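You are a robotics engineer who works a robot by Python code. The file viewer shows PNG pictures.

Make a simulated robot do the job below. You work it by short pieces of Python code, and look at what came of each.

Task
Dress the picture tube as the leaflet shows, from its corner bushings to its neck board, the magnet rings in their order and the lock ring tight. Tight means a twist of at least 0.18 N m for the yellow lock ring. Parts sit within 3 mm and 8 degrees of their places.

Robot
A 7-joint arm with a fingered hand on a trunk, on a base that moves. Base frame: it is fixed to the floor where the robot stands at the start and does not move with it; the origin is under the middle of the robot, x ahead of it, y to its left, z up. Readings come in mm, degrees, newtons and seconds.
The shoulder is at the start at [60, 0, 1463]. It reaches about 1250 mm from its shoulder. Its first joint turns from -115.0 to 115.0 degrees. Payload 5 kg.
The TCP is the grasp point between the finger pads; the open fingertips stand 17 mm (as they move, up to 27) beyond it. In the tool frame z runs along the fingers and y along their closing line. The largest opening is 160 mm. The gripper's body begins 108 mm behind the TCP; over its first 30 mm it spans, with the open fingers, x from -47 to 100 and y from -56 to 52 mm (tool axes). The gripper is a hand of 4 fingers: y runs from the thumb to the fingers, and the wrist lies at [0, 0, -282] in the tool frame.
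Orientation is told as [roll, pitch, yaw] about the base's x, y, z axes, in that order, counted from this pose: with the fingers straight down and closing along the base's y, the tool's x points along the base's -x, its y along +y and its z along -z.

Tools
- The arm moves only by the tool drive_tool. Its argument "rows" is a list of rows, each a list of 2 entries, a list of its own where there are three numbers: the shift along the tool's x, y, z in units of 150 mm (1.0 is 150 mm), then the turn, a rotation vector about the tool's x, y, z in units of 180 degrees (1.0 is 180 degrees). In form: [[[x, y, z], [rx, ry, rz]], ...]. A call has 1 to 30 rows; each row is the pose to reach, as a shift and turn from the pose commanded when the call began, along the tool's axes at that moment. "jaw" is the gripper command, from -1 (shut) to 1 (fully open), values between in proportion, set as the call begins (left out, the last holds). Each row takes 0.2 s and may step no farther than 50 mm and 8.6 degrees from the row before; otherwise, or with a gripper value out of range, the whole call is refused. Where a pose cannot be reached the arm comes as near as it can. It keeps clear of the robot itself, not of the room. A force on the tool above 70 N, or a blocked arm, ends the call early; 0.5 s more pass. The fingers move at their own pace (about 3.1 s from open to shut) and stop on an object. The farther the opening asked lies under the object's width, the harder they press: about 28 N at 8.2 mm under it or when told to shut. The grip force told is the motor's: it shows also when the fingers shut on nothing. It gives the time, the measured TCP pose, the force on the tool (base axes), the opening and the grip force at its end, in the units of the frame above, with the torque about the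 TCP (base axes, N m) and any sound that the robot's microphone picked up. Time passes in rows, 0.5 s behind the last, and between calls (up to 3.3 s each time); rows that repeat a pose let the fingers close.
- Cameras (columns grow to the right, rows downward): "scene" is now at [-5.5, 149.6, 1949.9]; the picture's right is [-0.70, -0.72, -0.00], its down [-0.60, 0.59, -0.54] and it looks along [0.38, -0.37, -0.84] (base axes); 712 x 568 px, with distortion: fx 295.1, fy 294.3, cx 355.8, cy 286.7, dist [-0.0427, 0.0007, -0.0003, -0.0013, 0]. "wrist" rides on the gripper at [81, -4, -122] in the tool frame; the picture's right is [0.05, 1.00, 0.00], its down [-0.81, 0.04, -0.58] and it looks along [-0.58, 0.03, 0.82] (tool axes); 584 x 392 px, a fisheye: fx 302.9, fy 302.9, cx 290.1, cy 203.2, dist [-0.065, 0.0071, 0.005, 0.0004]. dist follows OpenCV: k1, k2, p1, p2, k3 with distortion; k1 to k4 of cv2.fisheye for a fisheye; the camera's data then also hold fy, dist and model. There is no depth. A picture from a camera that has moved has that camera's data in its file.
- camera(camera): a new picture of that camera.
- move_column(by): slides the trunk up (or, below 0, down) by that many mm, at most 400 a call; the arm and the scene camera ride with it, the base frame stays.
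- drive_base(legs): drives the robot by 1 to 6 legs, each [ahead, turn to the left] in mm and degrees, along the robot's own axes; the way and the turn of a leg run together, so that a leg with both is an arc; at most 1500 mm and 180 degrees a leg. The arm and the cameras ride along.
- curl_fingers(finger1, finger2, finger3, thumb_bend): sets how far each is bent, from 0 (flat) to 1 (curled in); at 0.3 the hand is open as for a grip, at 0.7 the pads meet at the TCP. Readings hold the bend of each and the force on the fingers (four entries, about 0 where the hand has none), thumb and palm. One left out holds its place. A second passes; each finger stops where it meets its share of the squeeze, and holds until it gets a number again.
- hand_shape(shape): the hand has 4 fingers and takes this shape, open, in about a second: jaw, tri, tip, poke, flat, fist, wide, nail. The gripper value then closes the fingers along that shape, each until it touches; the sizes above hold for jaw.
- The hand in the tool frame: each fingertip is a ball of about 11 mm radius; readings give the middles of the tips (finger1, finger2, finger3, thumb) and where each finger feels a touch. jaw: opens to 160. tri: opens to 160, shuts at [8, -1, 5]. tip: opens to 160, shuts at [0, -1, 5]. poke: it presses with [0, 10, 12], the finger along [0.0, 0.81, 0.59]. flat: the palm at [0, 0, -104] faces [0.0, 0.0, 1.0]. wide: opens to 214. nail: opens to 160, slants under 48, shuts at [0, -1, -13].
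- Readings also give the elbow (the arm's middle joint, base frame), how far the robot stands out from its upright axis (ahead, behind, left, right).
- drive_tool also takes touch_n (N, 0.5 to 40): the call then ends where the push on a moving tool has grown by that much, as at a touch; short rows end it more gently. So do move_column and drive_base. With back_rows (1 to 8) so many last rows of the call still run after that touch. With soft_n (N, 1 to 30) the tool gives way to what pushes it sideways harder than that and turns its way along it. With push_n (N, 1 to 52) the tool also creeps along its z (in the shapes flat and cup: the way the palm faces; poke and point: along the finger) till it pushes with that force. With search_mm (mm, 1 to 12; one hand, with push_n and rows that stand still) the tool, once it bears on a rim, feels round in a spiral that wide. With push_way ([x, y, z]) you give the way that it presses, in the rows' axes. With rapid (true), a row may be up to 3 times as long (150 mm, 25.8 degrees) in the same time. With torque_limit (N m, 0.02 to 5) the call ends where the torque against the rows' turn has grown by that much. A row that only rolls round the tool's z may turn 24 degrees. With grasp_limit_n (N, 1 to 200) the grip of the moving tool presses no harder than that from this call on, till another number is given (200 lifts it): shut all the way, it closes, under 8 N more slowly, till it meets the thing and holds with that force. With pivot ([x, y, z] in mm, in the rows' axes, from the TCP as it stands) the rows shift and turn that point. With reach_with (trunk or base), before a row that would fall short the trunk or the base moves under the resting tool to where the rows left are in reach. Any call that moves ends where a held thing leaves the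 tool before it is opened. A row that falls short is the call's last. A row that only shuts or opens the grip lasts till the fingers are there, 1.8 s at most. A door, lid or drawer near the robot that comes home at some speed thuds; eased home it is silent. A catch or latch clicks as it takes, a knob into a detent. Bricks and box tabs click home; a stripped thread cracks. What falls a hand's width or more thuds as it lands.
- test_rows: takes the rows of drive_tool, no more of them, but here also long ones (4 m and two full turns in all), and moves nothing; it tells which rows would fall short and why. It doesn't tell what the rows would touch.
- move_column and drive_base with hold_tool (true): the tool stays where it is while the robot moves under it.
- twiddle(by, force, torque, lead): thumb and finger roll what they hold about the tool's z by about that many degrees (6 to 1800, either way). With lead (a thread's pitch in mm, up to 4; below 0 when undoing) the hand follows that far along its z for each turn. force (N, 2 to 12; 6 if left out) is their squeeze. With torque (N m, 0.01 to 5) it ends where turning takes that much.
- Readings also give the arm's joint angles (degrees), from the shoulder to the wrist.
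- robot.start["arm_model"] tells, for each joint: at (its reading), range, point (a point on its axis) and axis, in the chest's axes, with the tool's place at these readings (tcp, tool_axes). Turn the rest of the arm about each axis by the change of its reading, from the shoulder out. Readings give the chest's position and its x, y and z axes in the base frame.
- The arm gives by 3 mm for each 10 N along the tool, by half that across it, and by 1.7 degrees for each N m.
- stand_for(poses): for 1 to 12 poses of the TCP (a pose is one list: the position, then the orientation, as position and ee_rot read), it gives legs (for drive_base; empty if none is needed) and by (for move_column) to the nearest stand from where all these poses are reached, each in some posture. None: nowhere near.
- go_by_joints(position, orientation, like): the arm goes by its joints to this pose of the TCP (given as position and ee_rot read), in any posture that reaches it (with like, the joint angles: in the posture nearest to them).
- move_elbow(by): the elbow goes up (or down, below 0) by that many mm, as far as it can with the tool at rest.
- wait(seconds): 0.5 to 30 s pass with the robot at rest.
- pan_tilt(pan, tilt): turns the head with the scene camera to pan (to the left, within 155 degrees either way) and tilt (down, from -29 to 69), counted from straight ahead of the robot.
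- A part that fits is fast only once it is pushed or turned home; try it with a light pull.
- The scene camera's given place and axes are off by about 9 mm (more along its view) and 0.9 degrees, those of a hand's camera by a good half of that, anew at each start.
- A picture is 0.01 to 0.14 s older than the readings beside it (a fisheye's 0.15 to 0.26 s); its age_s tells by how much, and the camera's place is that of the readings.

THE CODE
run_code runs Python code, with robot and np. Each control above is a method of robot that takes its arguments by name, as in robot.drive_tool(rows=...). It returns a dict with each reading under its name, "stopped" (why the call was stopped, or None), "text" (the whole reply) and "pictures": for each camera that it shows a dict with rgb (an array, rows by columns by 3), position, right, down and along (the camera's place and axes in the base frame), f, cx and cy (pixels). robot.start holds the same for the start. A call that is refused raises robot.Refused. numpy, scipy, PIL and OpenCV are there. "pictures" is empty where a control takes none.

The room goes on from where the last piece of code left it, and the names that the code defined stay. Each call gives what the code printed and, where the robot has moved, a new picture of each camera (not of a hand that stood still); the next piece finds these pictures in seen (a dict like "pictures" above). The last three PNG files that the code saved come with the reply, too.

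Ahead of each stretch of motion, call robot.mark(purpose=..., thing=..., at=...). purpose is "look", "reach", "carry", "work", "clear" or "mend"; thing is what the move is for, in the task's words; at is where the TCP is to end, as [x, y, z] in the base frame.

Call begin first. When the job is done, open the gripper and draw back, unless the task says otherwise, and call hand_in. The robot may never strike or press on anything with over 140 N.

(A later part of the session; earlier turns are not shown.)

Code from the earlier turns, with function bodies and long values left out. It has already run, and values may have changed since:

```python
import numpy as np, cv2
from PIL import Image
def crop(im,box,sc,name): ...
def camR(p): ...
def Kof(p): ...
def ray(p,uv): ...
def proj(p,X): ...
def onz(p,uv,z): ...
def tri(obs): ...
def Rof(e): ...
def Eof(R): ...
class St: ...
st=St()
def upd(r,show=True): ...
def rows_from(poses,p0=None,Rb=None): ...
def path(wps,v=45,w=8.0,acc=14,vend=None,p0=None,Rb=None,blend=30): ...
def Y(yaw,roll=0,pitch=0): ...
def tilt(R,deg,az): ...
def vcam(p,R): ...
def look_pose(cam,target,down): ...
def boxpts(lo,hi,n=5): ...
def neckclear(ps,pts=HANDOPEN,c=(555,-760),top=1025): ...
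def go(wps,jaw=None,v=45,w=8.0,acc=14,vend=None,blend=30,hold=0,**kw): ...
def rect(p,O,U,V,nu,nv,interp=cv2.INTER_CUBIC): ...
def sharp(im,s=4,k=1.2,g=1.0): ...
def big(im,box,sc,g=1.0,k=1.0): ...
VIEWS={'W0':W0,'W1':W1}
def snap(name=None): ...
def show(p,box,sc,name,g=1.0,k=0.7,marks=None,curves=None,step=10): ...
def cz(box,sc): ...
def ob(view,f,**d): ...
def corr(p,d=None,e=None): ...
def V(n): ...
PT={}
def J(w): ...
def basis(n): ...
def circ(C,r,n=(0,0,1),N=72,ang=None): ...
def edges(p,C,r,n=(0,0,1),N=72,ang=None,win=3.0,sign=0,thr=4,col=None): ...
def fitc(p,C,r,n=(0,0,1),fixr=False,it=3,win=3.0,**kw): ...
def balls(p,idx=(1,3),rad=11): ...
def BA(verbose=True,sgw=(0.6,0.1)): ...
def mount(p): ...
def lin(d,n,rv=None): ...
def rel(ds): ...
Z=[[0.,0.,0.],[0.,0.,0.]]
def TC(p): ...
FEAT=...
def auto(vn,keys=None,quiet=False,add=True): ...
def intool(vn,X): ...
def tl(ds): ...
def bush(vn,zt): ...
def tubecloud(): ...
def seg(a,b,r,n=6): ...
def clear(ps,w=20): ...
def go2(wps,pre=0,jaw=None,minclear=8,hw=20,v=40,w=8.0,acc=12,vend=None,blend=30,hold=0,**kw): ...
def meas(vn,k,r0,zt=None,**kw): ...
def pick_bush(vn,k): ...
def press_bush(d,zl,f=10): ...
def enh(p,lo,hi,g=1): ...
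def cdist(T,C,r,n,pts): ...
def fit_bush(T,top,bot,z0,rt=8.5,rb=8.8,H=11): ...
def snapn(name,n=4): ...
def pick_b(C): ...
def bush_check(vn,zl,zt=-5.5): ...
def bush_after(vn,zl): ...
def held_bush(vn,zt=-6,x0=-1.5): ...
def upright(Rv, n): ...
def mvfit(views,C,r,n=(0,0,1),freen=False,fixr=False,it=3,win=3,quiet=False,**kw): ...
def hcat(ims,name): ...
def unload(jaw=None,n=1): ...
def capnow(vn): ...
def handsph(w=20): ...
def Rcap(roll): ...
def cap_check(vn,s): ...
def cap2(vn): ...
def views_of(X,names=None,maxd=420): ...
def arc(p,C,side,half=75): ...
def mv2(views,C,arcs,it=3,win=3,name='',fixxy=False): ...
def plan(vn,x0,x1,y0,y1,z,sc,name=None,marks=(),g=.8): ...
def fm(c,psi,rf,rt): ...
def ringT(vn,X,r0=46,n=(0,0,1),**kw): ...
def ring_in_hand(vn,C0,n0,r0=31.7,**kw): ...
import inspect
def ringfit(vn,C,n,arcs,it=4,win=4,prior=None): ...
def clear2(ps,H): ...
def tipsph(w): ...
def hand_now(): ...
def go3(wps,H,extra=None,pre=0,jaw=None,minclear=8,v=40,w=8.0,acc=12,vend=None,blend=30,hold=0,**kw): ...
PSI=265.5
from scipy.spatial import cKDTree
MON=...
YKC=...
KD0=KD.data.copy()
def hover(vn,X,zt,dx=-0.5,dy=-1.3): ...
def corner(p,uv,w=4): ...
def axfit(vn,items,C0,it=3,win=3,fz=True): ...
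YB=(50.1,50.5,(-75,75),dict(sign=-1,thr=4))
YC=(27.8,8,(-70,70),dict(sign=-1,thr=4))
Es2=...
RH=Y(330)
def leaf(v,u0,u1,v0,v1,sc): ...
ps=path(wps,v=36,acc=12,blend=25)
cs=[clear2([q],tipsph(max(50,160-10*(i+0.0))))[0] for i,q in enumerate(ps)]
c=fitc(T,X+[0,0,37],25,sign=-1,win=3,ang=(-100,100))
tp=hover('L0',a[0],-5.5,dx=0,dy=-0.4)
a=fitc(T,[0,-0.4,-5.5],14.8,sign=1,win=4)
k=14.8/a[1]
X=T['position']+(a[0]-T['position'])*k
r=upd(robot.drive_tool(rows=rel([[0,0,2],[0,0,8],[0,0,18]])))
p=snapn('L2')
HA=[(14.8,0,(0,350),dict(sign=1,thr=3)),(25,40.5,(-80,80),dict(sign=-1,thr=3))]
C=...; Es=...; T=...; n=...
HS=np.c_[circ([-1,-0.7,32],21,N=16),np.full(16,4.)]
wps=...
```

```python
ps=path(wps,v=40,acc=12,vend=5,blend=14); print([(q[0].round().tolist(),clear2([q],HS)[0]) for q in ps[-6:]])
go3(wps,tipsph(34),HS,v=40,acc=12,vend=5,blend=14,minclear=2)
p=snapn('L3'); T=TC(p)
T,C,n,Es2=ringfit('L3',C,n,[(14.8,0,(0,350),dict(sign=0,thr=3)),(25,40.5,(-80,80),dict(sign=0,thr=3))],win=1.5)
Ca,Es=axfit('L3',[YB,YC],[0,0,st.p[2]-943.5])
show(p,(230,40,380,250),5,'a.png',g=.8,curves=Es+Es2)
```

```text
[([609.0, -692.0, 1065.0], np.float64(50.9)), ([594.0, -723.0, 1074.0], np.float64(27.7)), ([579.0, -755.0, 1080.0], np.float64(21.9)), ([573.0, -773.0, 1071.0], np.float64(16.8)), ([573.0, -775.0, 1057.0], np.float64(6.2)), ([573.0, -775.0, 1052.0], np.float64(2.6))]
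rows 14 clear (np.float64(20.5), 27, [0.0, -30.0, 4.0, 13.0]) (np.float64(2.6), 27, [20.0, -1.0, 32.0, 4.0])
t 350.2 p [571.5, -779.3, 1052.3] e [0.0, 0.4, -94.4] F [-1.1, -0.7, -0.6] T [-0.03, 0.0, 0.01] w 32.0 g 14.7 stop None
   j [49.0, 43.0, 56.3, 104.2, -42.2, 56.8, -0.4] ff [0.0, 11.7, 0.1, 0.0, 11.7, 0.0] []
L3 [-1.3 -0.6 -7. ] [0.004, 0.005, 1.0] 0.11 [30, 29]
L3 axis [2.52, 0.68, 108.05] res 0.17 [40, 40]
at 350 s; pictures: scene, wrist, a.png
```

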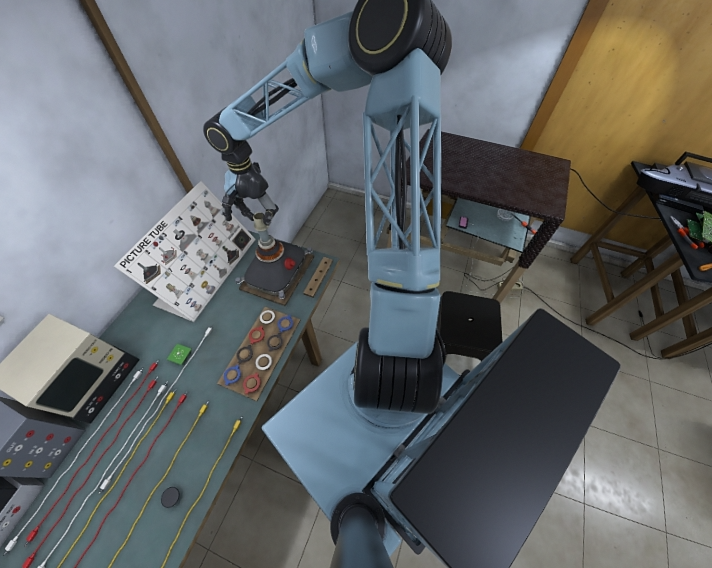

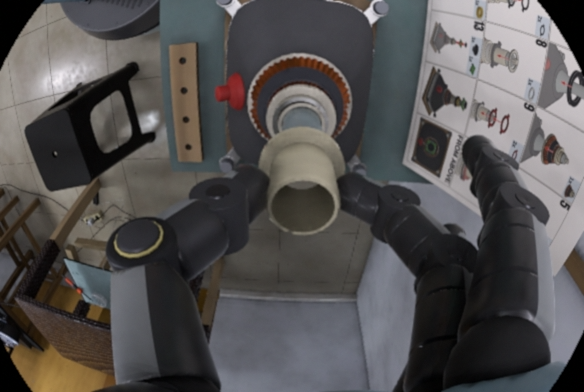

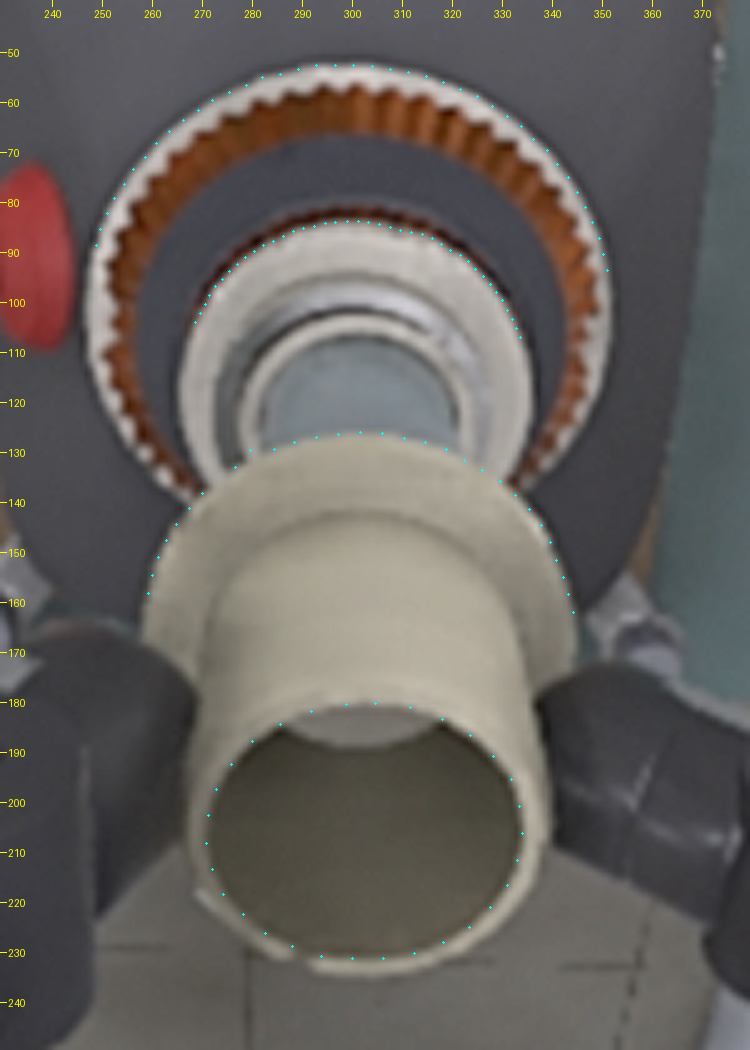

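```python
d=st.R@[4.4,1.0,0]; d[2]=0
ps=[(st.p+d*0.7+[0,0,-1],Y(PSI)),(st.p+d+[0,0,-3],Y(PSI))]+[(st.p+d+[0,0,-z],Y(PSI)) for z in (6,9,12,15,19,24)]
r=upd(robot.drive_tool(rows=rows_from(ps),touch_n=4)); print(r['finger forces'],st.R.T@np.array(r['ft_force']))
p=snapn('L4'); T=TC(p)
T,C,n,Es2=ringfit('L4',C,n,[(14.8,0,(0,350),dict(sign=0,thr=3)),(25,40.5,(-80,80),dict(sign=0,thr=3))],win=1.5)
Ca,Es=axfit('L4',[YB,YC],[0,0,st.p[2]-943.5])
show(p,(230,40,380,250),5,'a.png',g=.8,curves=Es+Es2)
```

```text
t 352.1 p [572.4, -772.8, 1027.7] e [0.4, -0.2, -94.9] F [0.2, -1.1, 0.4] T [0.02, -0.02, 0.01] w 31.9 g 13.7 stop None
[0.0, 12.2, 0.1, 0.1, 11.9, 0.1] [-1.1  0.3 -0.4]
L4 [-0.8 -0.5 -7. ] [-0.047, 0.006, 1.0] 0.1 [30, 28]
L4 axis [-2.74, -0.18, 87.99] res 0.13 [40, 40]
at 352 s; pictures: scene, wrist, a.png
```

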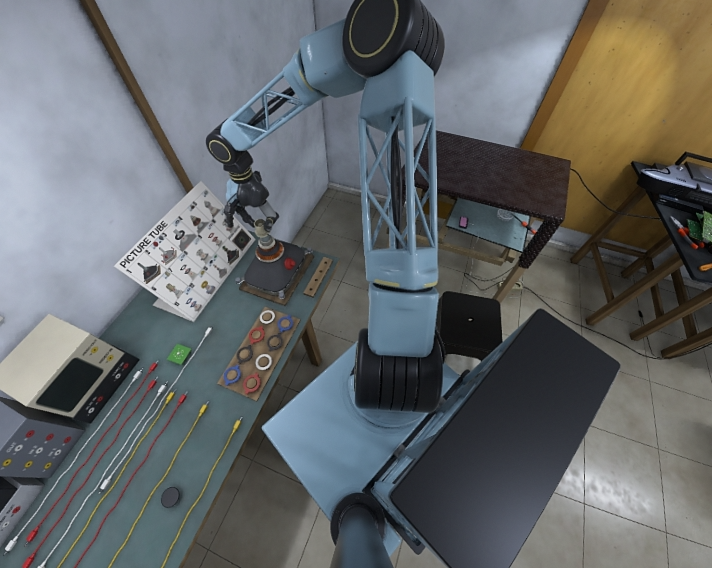

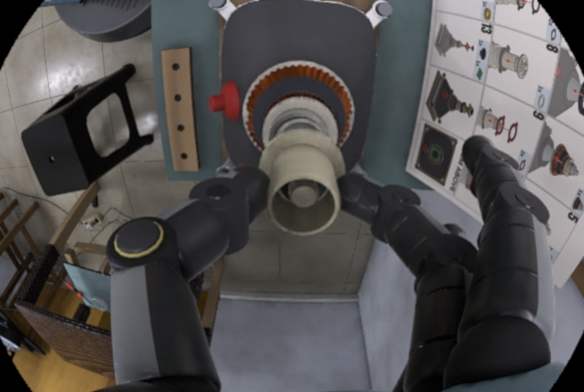

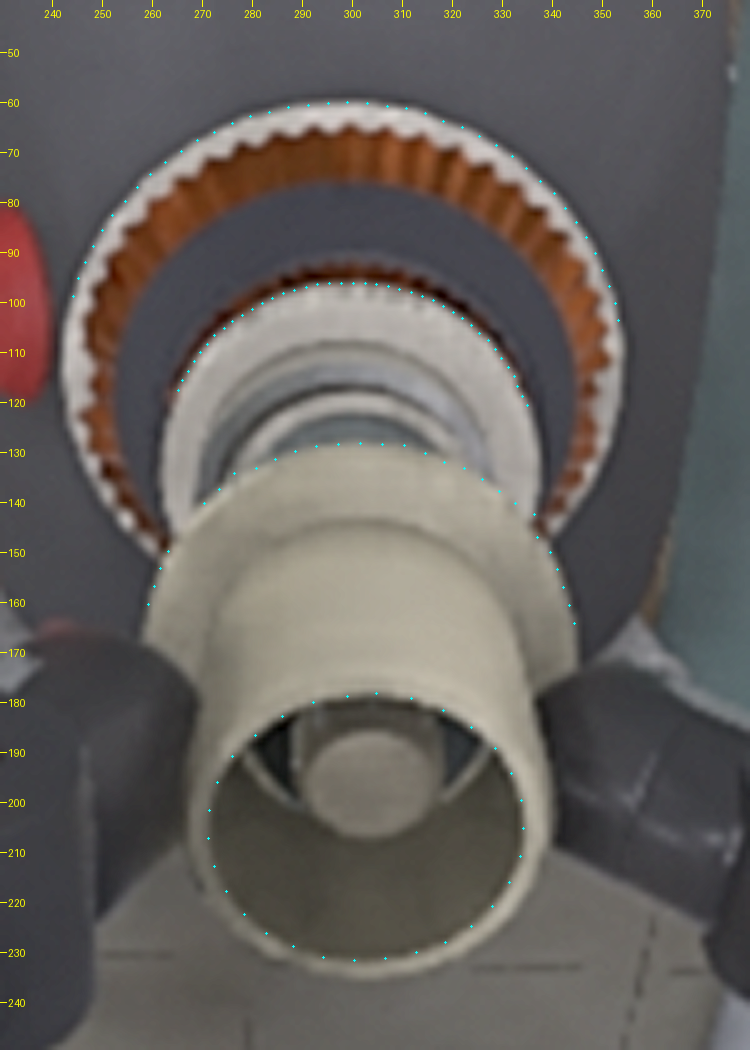

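```python
d=st.R@[-1.3,0,0]; d[2]=0
r=upd(robot.drive_tool(rows=rel([d+[0,0,-z] for z in (2,7,12,17,22,27,31,34,37,39,41,43)]),touch_n=5)); print(r['finger forces'],st.R.T@np.array(r['ft_force']))
p=snapn('L5'); T=TC(p)
T,C,n,Es2=ringfit('L5',C,[0,0,1],[(14.8,0,(-70,70),dict(sign=0,thr=3)),(25,40.5,(-80,80),dict(sign=0,thr=3))],win=1.5)
Ca,Es=axfit('L5',[YB,YC],[0,0,st.p[2]-943.5])
show(p,(230,40,380,250),5,'a.png',g=.8,curves=Es+Es2)
```

```text
t 354.7 p [573.6, -773.5, 992.6] e [0.3, -0.2, -94.8] F [0.5, -0.7, 2.2] T [-0.01, 0.02, -0.01] w 31.5 g 14.5 stop stopped in row 10: the force on the tool changed by as much as was asked; the commanded pose now lies on the row's line, as far along as the tool got
[0.0, 13.6, 0.1, 0.0, 12.2, 0.0] [-0.7  0.6 -2.2]
L5 [ 0.4 -0.3 -8.3] [-0.037, 0.004, 1.0] 0.22 [19, 25]
L5 axis [-1.58, -0.22, 50.68] res 0.15 [40, 40]
at 355 s; pictures: scene, wrist, a.png
```

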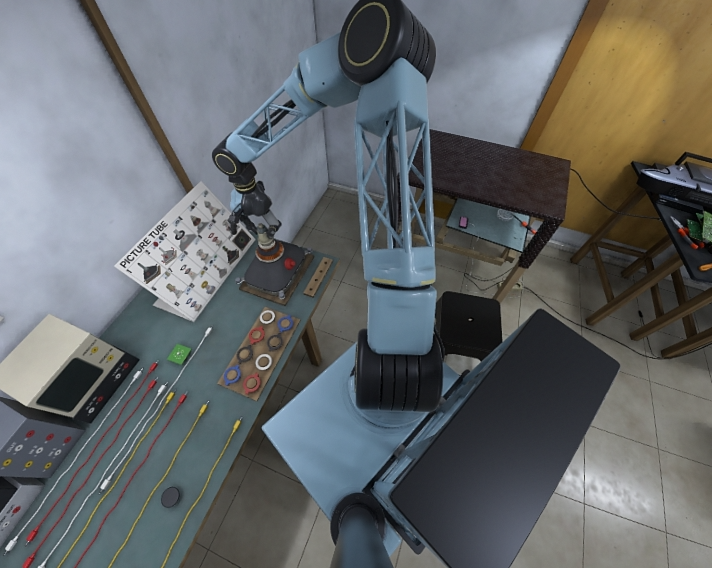

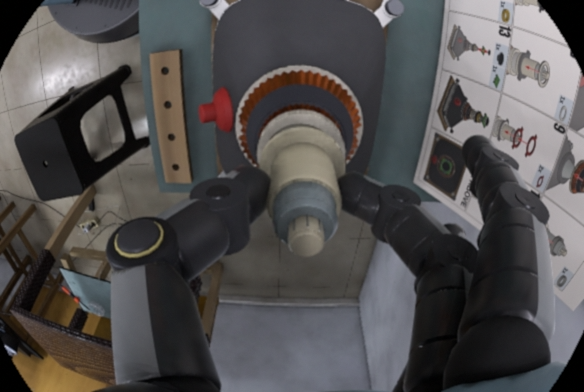

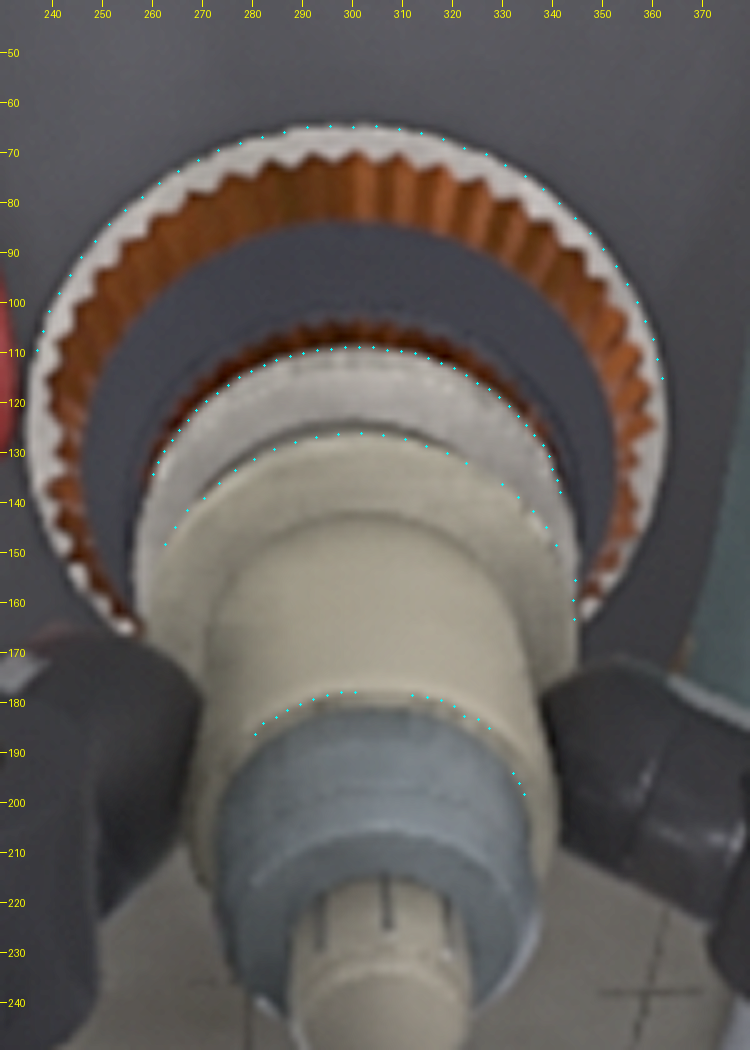

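```python
robot.mark(purpose='work',thing='holder sleeve',at=[573.5,-773.5,990])
r=upd(robot.drive_tool(rows=[Z]*5,push_n=10)); print(r['finger forces'],[l for l in r['text'].split('\n') if 'sound' in l or 'mean' in l])
p=snapn('L6'); T=TC(p)
Ca,Es=axfit('L6',[YB,YC],[0,0,st.p[2]-943.5])
W=Image.new('RGB',(1500,900))
for i,v in enumerate(('L5','L6')): W.paste(show(VIEWS[v],(250,90,355,215),7,None,g=.8),(i*750,0))
W.save('a.png')
```

```text
t 355.9 p [572.7, -773.0, 991.8] e [0.4, -0.3, -94.7] F [0.5, -2.2, 10.3] T [-0.01, -0.03, 0.01] w 31.9 g 14.0 stop None
[0.0, 14.5, 0.0, 0.0, 13.8, 0.0] ['mean force: [0.58, -2.4, 7.68]']
L6 axis [-1.66, -0.14, 49.89] res 0.12 [40, 40]
at 356 s; pictures: scene, wrist, a.png
```

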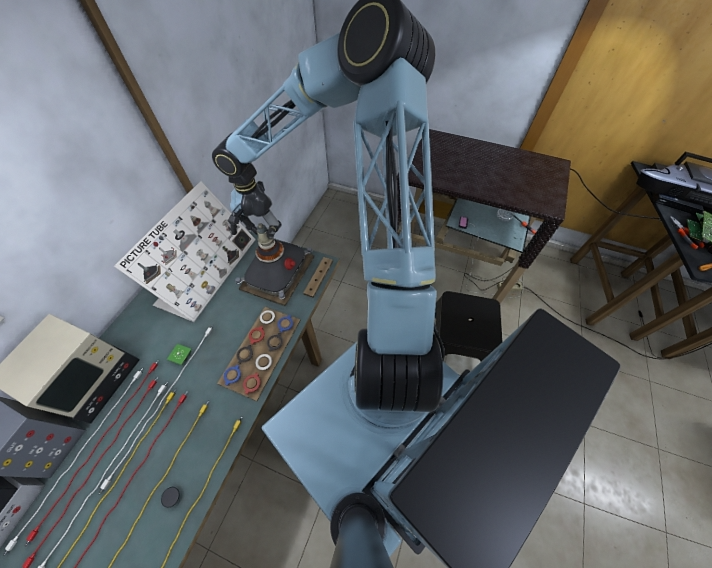

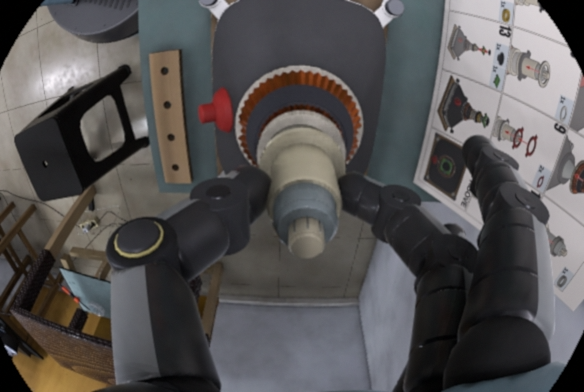

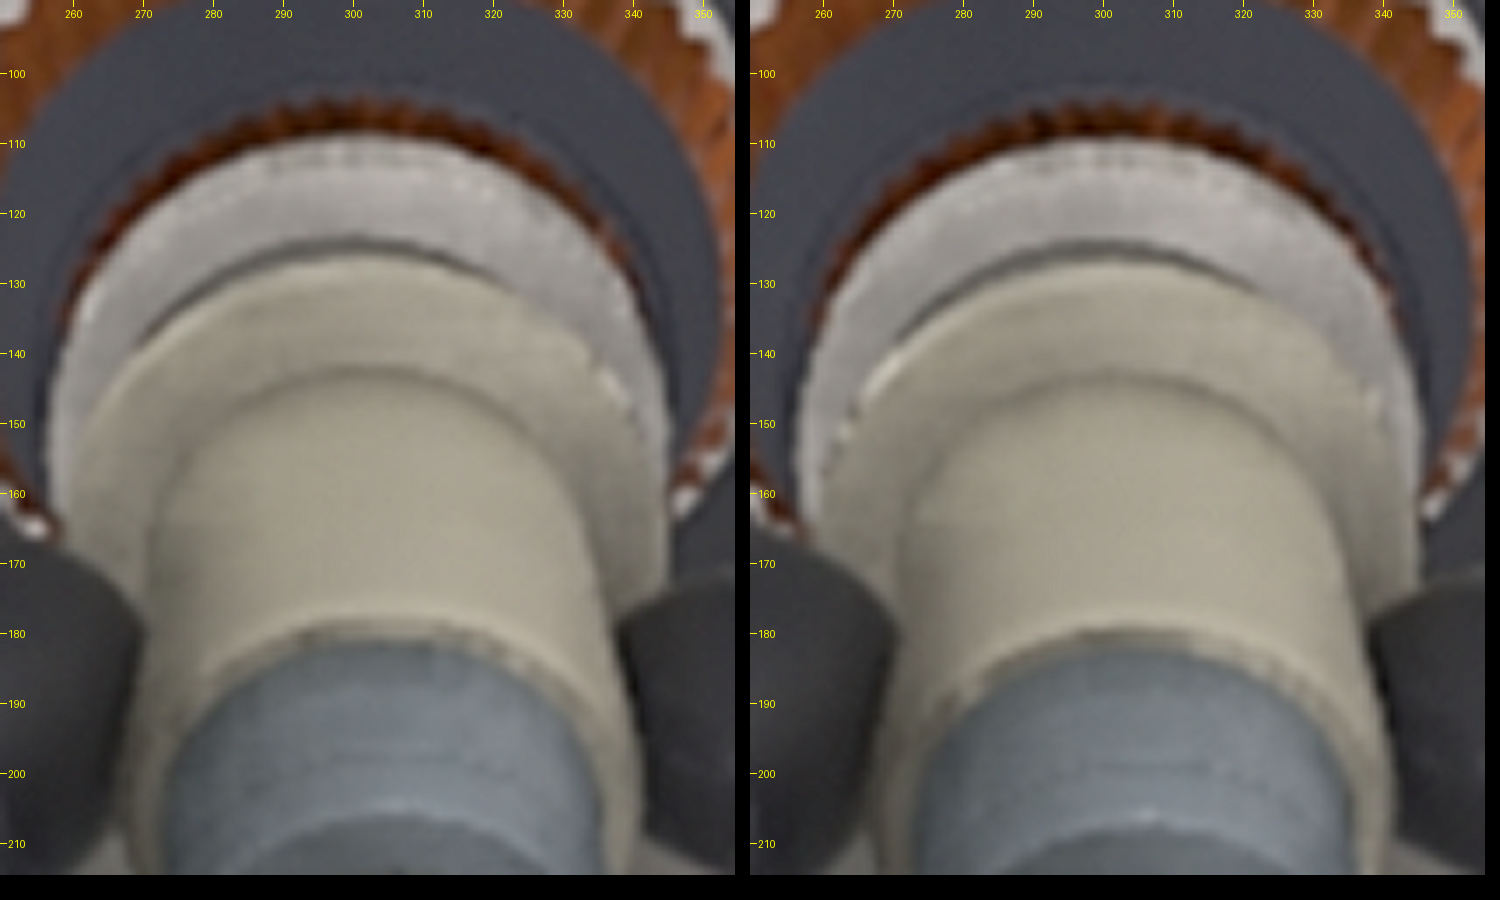

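```python
r=upd(robot.drive_tool(rows=[Z]*5,push_n=18,grasp_limit_n=20)); print(r['finger forces'],[l for l in r['text'].split('\n') if 'sound' in l or 'mean' in l])
p=snapn('L7'); T=TC(p)
Ca,Es=axfit('L7',[YB,YC],[0,0,st.p[2]-943.5])
W=Image.new('RGB',(1500,900))
for i,v in enumerate(('L6','L7')): W.paste(show(VIEWS[v],(250,90,355,215),7,None,g=.8),(i*750,0))
W.save('a.png')
```

```text
t 357.1 p [572.8, -773.5, 991.6] e [0.5, -0.3, -94.7] F [-0.7, -1.5, 17.3] T [0.0, -0.03, 0.02] w 32.1 g 19.9 stop None
[0.0, 20.3, 0.0, 0.0, 20.6, 0.0] ['mean force: [-0.33, -2.26, 15.28]']
L7 axis [-1.6, 0.04, 48.95] res 0.17 [40, 40]
at 357 s; pictures: scene, wrist, a.png
```

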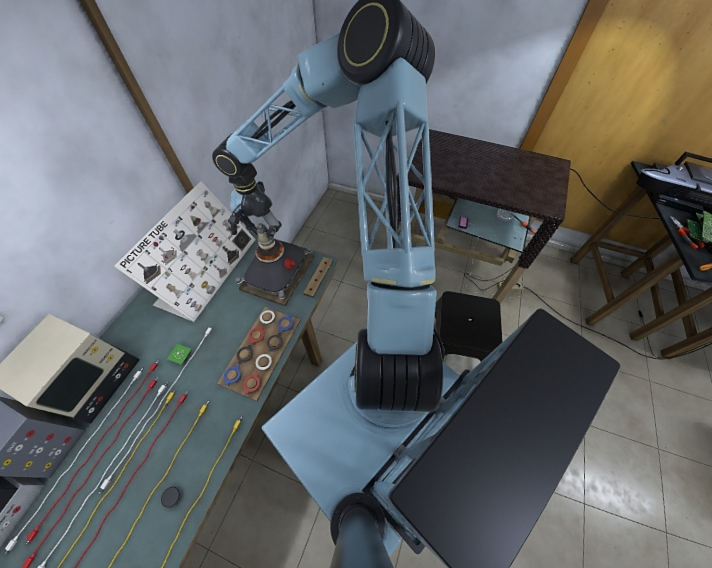

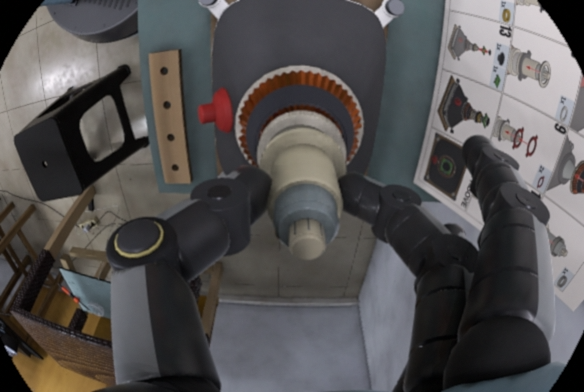

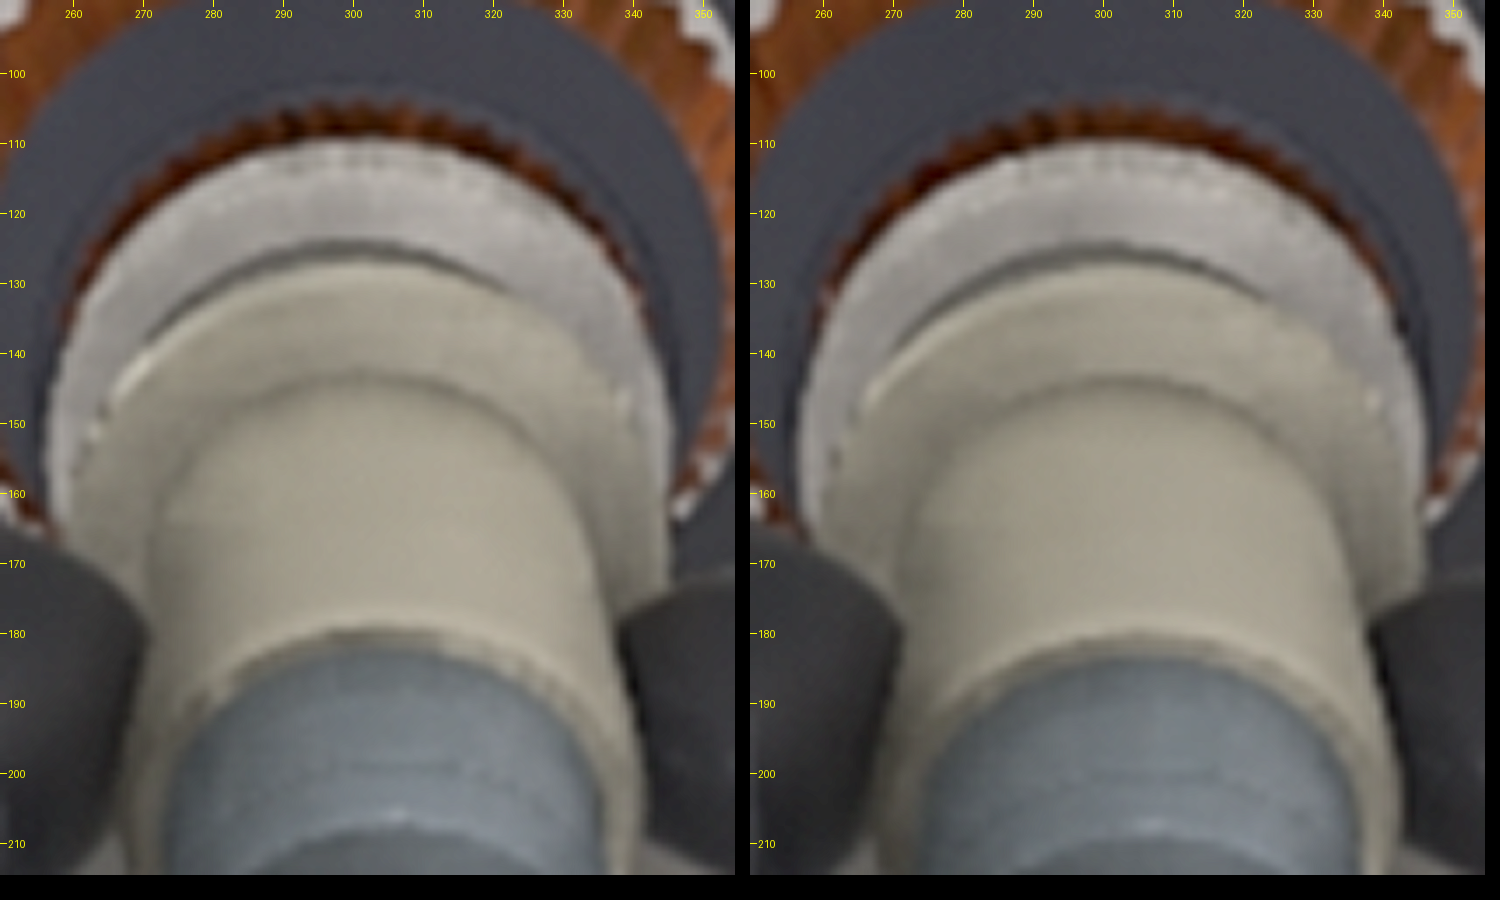

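```python
robot.mark(purpose='clear',thing='holder sleeve',at=[573,-700,1010])
r=unload(jaw=J(66),n=2)
snapn('L8')
W=Image.new('RGB',(1500,1100))
for i,(v,k) in enumerate((('J3','bl2'),('I0','r1'),('I0','w1'),('J3','r2'))):
    p=V(v); uv=proj(p,PT[k]); d=np.linalg.norm(PT[k]-p['position']); h=int(303*42/d)
    I=show(p,(uv[0]-h,uv[1]-h*.8,uv[0]+h,uv[1]+h*.7),720/(2*h),None,g=.6); W.paste(I,((i%2)*750,(i//2)*550))
W.save('a.png')
plan('J0',420,600,-480,-290,777,5,'b.png')
```

```text
t 357.9 p [572.6, -773.3, 992.6] e [0.3, -0.1, -94.8] F [0.5, -0.1, 0.8] T [-0.03, 0.02, 0.01] w 35.7 g 0.1 stop None
at 358 s; pictures: scene, wrist, a.png, b.png
```

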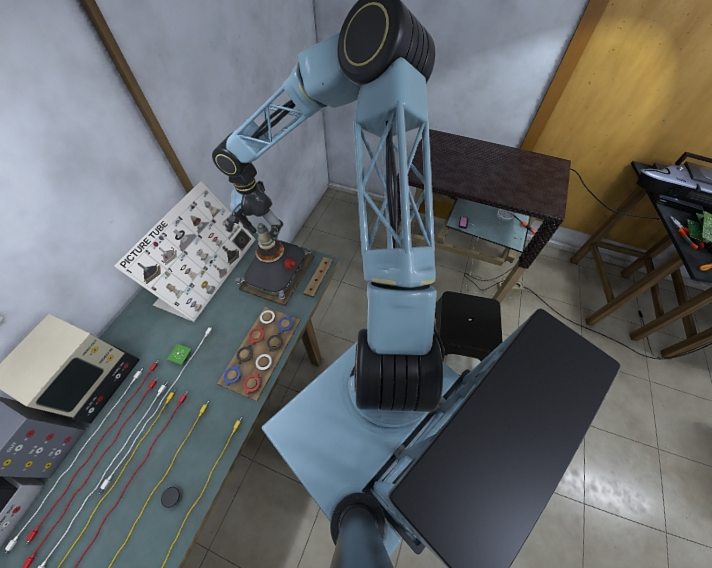

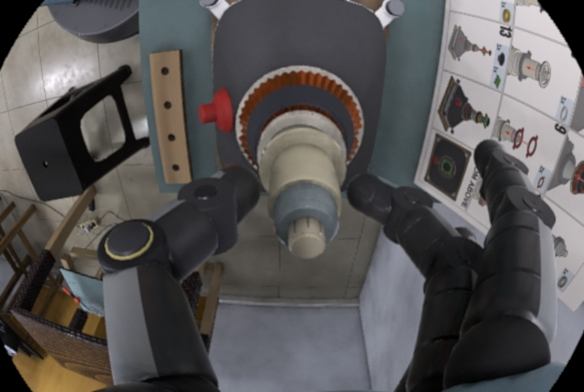

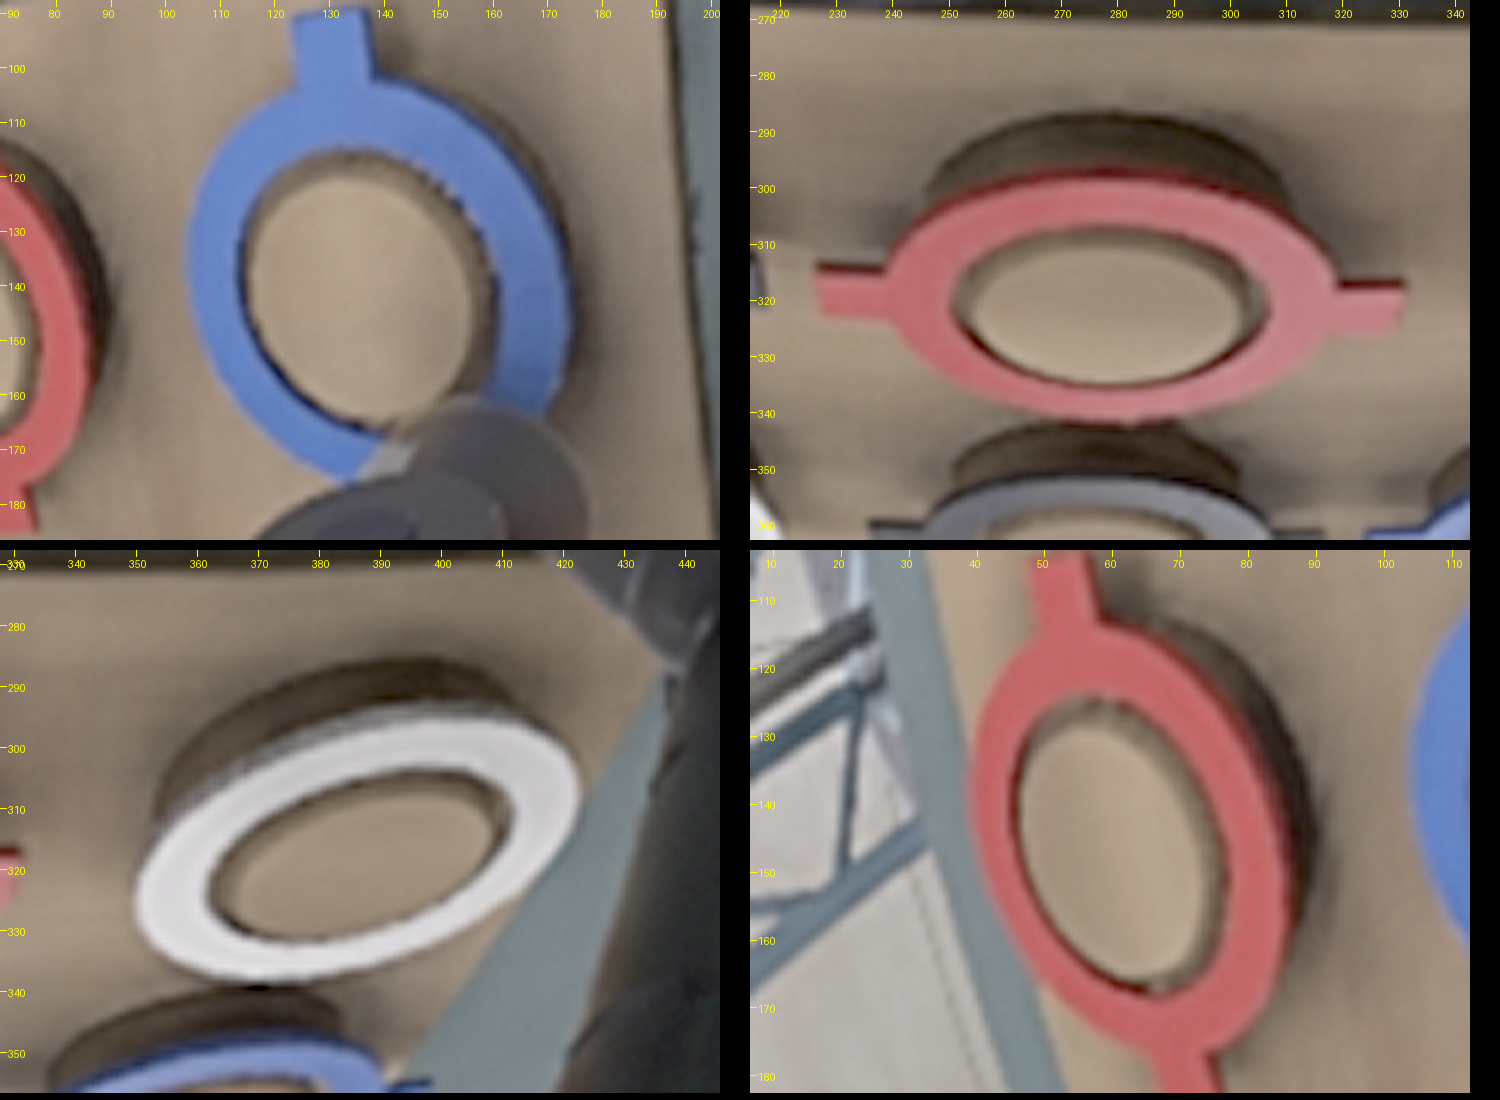

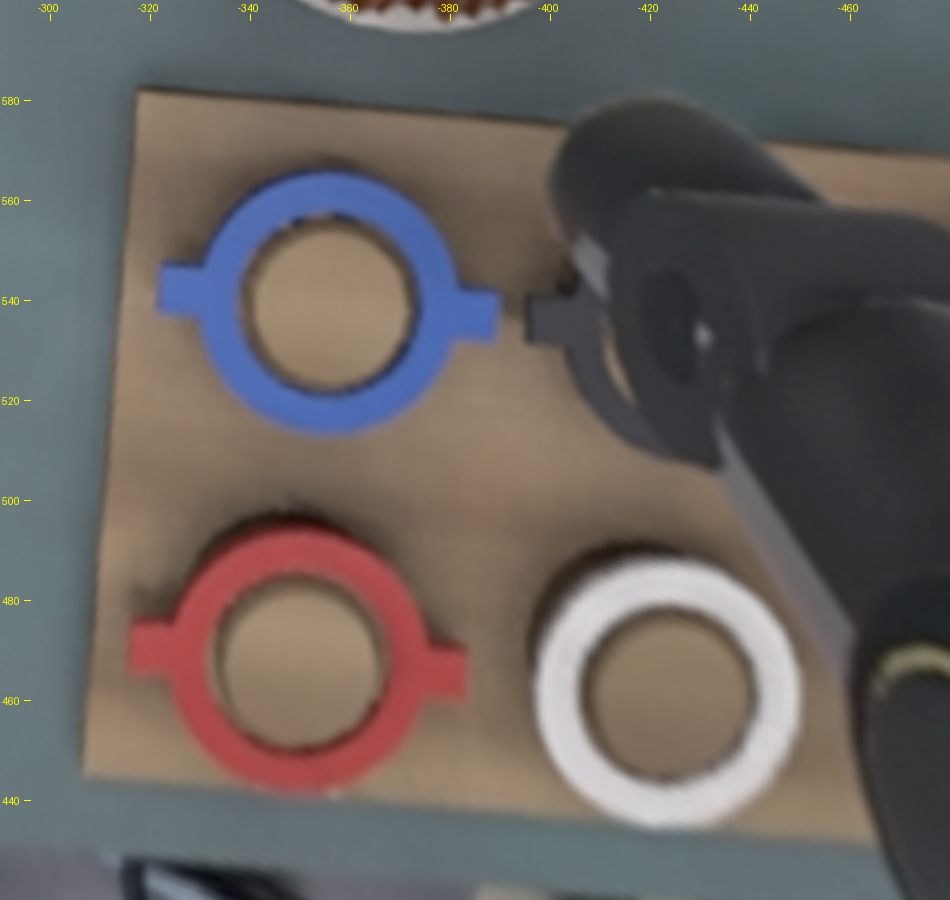

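```python
vs=['I0','I2','H17','H16','H15','H14','H13','H9','H5','H1']
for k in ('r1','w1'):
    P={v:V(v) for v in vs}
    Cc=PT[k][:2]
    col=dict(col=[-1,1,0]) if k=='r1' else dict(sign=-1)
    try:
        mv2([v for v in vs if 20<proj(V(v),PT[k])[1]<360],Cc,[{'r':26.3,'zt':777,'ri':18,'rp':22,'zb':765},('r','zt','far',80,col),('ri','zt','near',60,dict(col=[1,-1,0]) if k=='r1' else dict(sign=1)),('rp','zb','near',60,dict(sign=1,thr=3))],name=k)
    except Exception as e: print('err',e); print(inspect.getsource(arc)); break
```

```text
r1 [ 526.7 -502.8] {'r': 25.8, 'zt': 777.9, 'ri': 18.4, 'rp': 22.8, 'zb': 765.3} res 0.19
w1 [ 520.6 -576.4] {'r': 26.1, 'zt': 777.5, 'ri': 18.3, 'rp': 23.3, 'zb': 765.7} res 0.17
at 358 s; pictures: none, as the robot has not moved
```

```python
print([l for l in st.r['text'].split('\n') if 'allow' in l])
HC=np.vstack([circ([572.3,-774.3,z],r0,N=40) for z,r0 in ((950,21.6),(958,25),(961,25),(965,26),(972,26),(980,17.3),(990,17.3),(999,17.3))])
KD=cKDTree(np.vstack([KD0,MON,YKC,HC]))
PF=310.5; PN=400.5
k='k2'; robot.mark(purpose='reach',thing='black magnet ring',at=[*PT[k][:2].round(1),783])
wps=[(np.array([574,-700,990.]),Y(268)),(np.array([540,-470,880.]),Y(305)),(np.array([*PT[k][:2],845.]),Y(PF)),(np.array([*PT[k][:2],812.]),Y(PF))]
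go3(wps,tipsph(62),jaw=J(64),v=44,acc=13,vend=6,blend=22)
p=snapn('M0'); auto('M0',quiet=True); BA(False); T=TC(p); X=intool('M0',[*PT[k][:2],777.5]); print(X)
a=fitc(T,X,26.1,col=[1,0,-1],win=4,thr=3); print(a[:3],len(a[3]))
show(p,(220,90,390,240),6,'a.png',g=.7,curves=[a[3]])
```

```text
["joints allow a turn about the tool's z of: [260.0, -190.0]"]
rows 13 clear (np.float64(11.1), 0, [0.0, 42.0, 6.0, 11.0]) None
t 361.4 p [532.5, -429.6, 809.9] e [-0.2, 0.1, -49.6] F [-1.0, 0.3, -0.5] T [-0.01, 0.01, 0.0] w 64.2 g 0.0 stop None
   j [13.4, 53.6, 41.2, 130.4, -83.4, 32.3, 25.9] ff [0.0, 0.0, 0.0, 0.0, 0.0, 0.0] []
[-1.1  0.5 33.9]
(array([-0.9,  0.8, 33.9]), np.float64(25.91583496186831), np.float64(0.08736007522516687)) 63
at 361 s; pictures: scene, wrist, a.png
```

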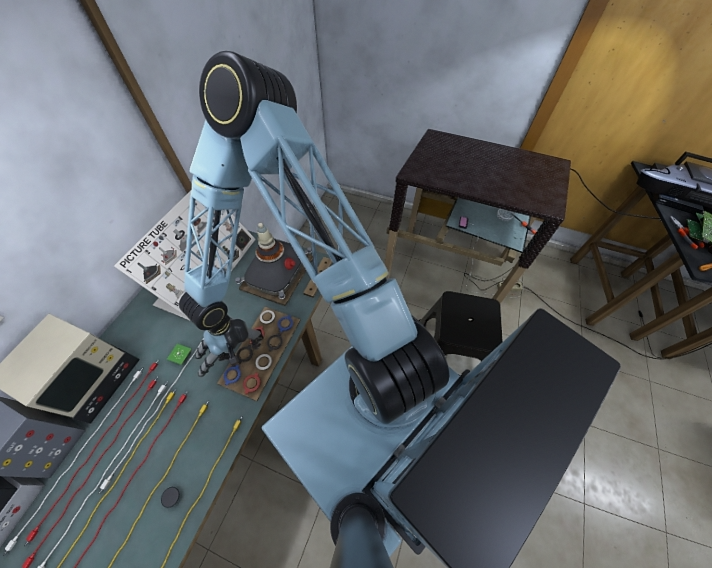

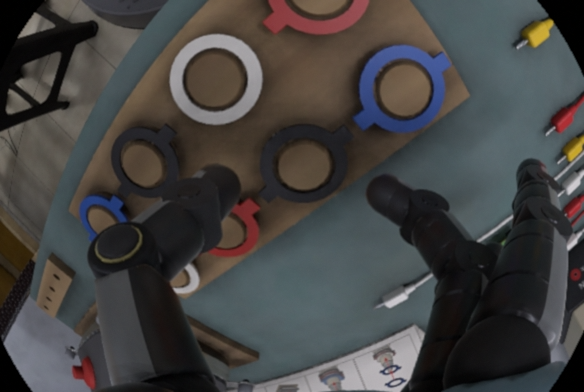

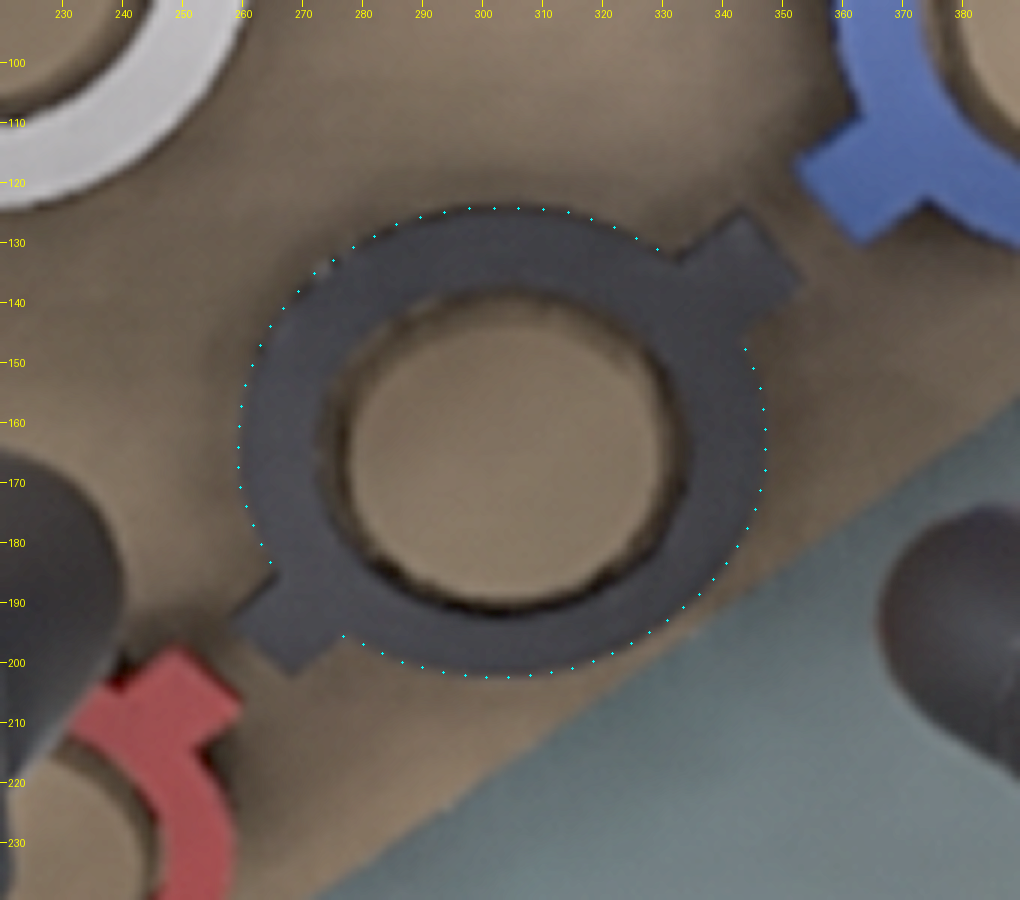

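```python
def ringm(vn,X,kw,r0=26.0,win=4,ang=None):
    "ring in the tool frame, depth from its known radius"
    p=VIEWS[vn]; T=TC(p); nt=p['tR'].T@[0,0,-1.]
    a=fitc(T,X,r0,n=nt,win=win,ang=ang,**kw); Xs=T['position']+(a[0]-T['position'])*r0/a[1]
    print(vn,'ring',a[0].round(2).tolist(),'r',round(a[1],2),'res',round(a[2],2),len(a[3]),'-> by size',Xs.round(2).tolist()); return a[0],Xs,a[3]
KW={'k':dict(col=[1,0,-1],thr=3),'w':dict(sign=-1,thr=6),'r':dict(col=[-1,1,0],thr=6),'b':dict(col=[1,0,-1],thr=6)}
d=np.array([-0.9,0.8,0])-[0,-0.5,0]
r=upd(robot.drive_tool(rows=tl([d*.6+[0,0,9],d+[0,0,19],d+[0,0,24]])))
r=upd(robot.drive_tool(rows=tl([[0,0,z] for z in (1.5,3,4.5,6,7.5,9)]),touch_n=2)); print(r['finger forces'])
p=snapn('M1'); A,Xs,E=ringm('M1',[0,-0.5,5],KW['k'])
show(p,(220,110,390,260),6,'a.png',g=.7,curves=[E])
```

```text
t 362.4 p [532.1, -429.5, 786.8] e [-0.2, 0.1, -49.6] F [0.3, -0.3, 0.8] T [0.02, -0.02, 0.0] w 64.2 g 0.0 stop None
t 363.6 p [533.6, -429.5, 784.4] e [0.0, 0.1, -49.5] F [-0.2, 0.0, 2.5] T [0.08, -0.08, 0.03] w 63.4 g 0.0 stop stopped in row 4: the force on the tool changed by as much as was asked; the commanded pose now lies on the row's line, as far along as the tool got
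[0.0, 2.3, 0.1, 0.0, 0.1, 0.0]
M1 ring [1.71, -0.1, 5.0] r 25.4 res 0.11 59 -> by size [-0.17, 0.09, 8.02]
at 364 s; pictures: scene, wrist, a.png
```

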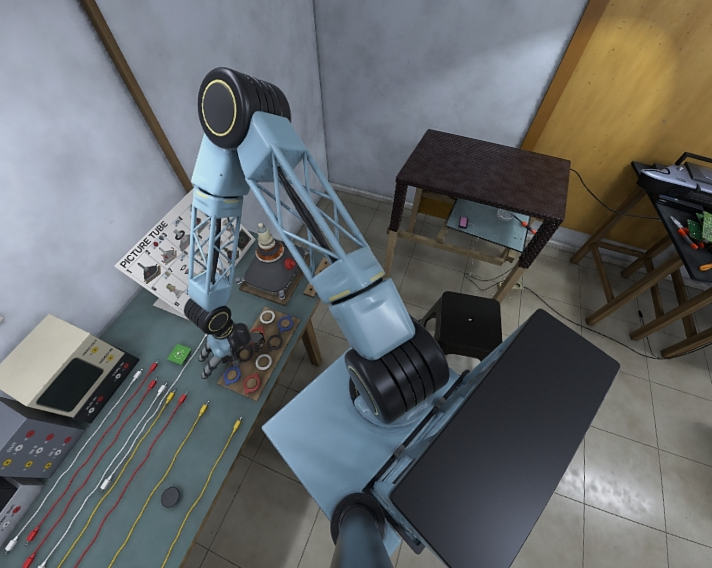

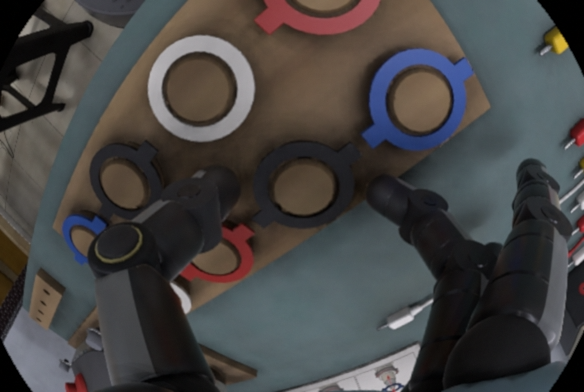

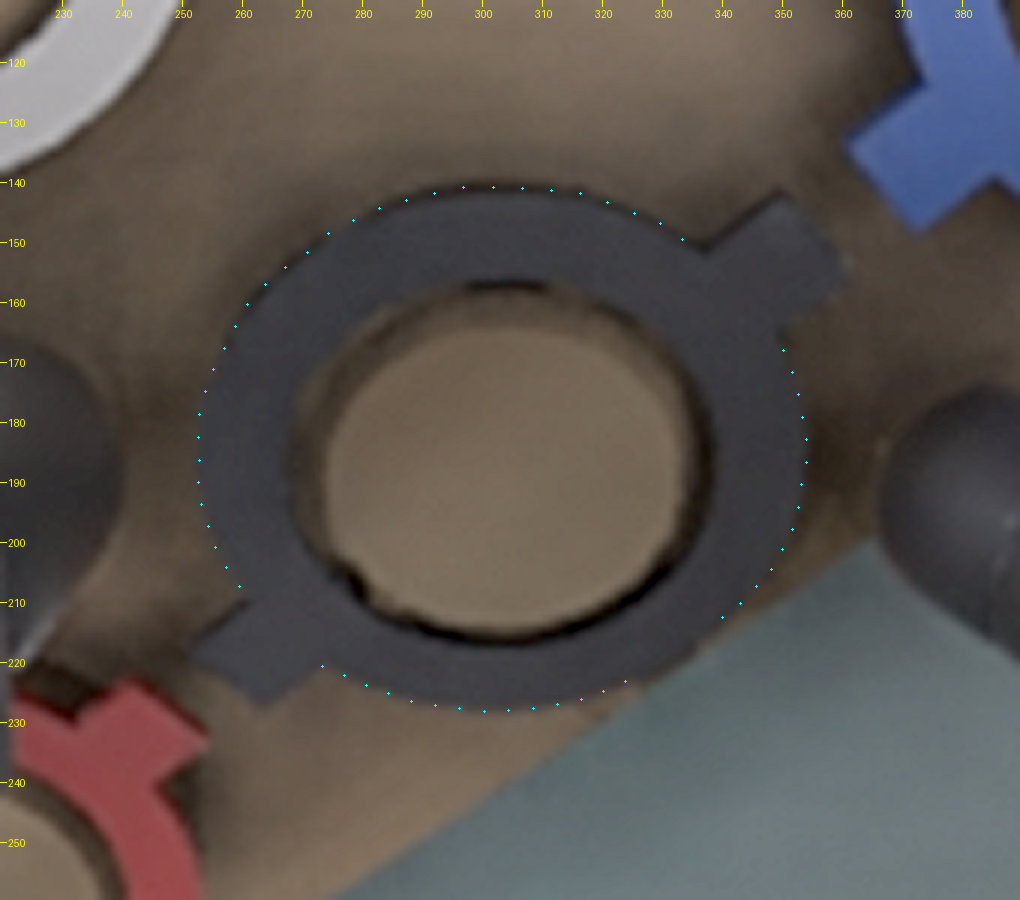

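```python
tgt=(st.p+st.R@[0.3,0.5,1.0],Y(PF,1.2,0))
r=upd(robot.drive_tool(rows=rows_from([tgt]*5),jaw=-1,grasp_limit_n=8)); print(r['fingertips'],r['finger forces'])
p=snapn('M2'); A,Xs,E=ringm('M2',[0,-0.5,6.5],KW['k'])
show(p,(220,110,390,260),6,'a.png',g=.7,curves=[E])
```

```text
t 365.1 p [532.7, -429.9, 785.0] e [0.4, -0.3, -49.4] F [0.3, 0.1, 4.0] T [-0.1, 0.16, 0.02] w 46.0 g 8.0 stop None
[[29.8, 123.9, -14.0], [0.1, 31.2, 5.4], [-30.1, 123.2, -14.1], [-0.3, -38.2, 4.4]] [0.1, 4.3, 0.0, 0.0, 6.4, 0.1]
M2 ring [0.78, -0.36, 6.5] r 25.78 res 0.16 49 -> by size [0.09, -0.29, 7.6]
at 365 s; pictures: scene, wrist, a.png
```

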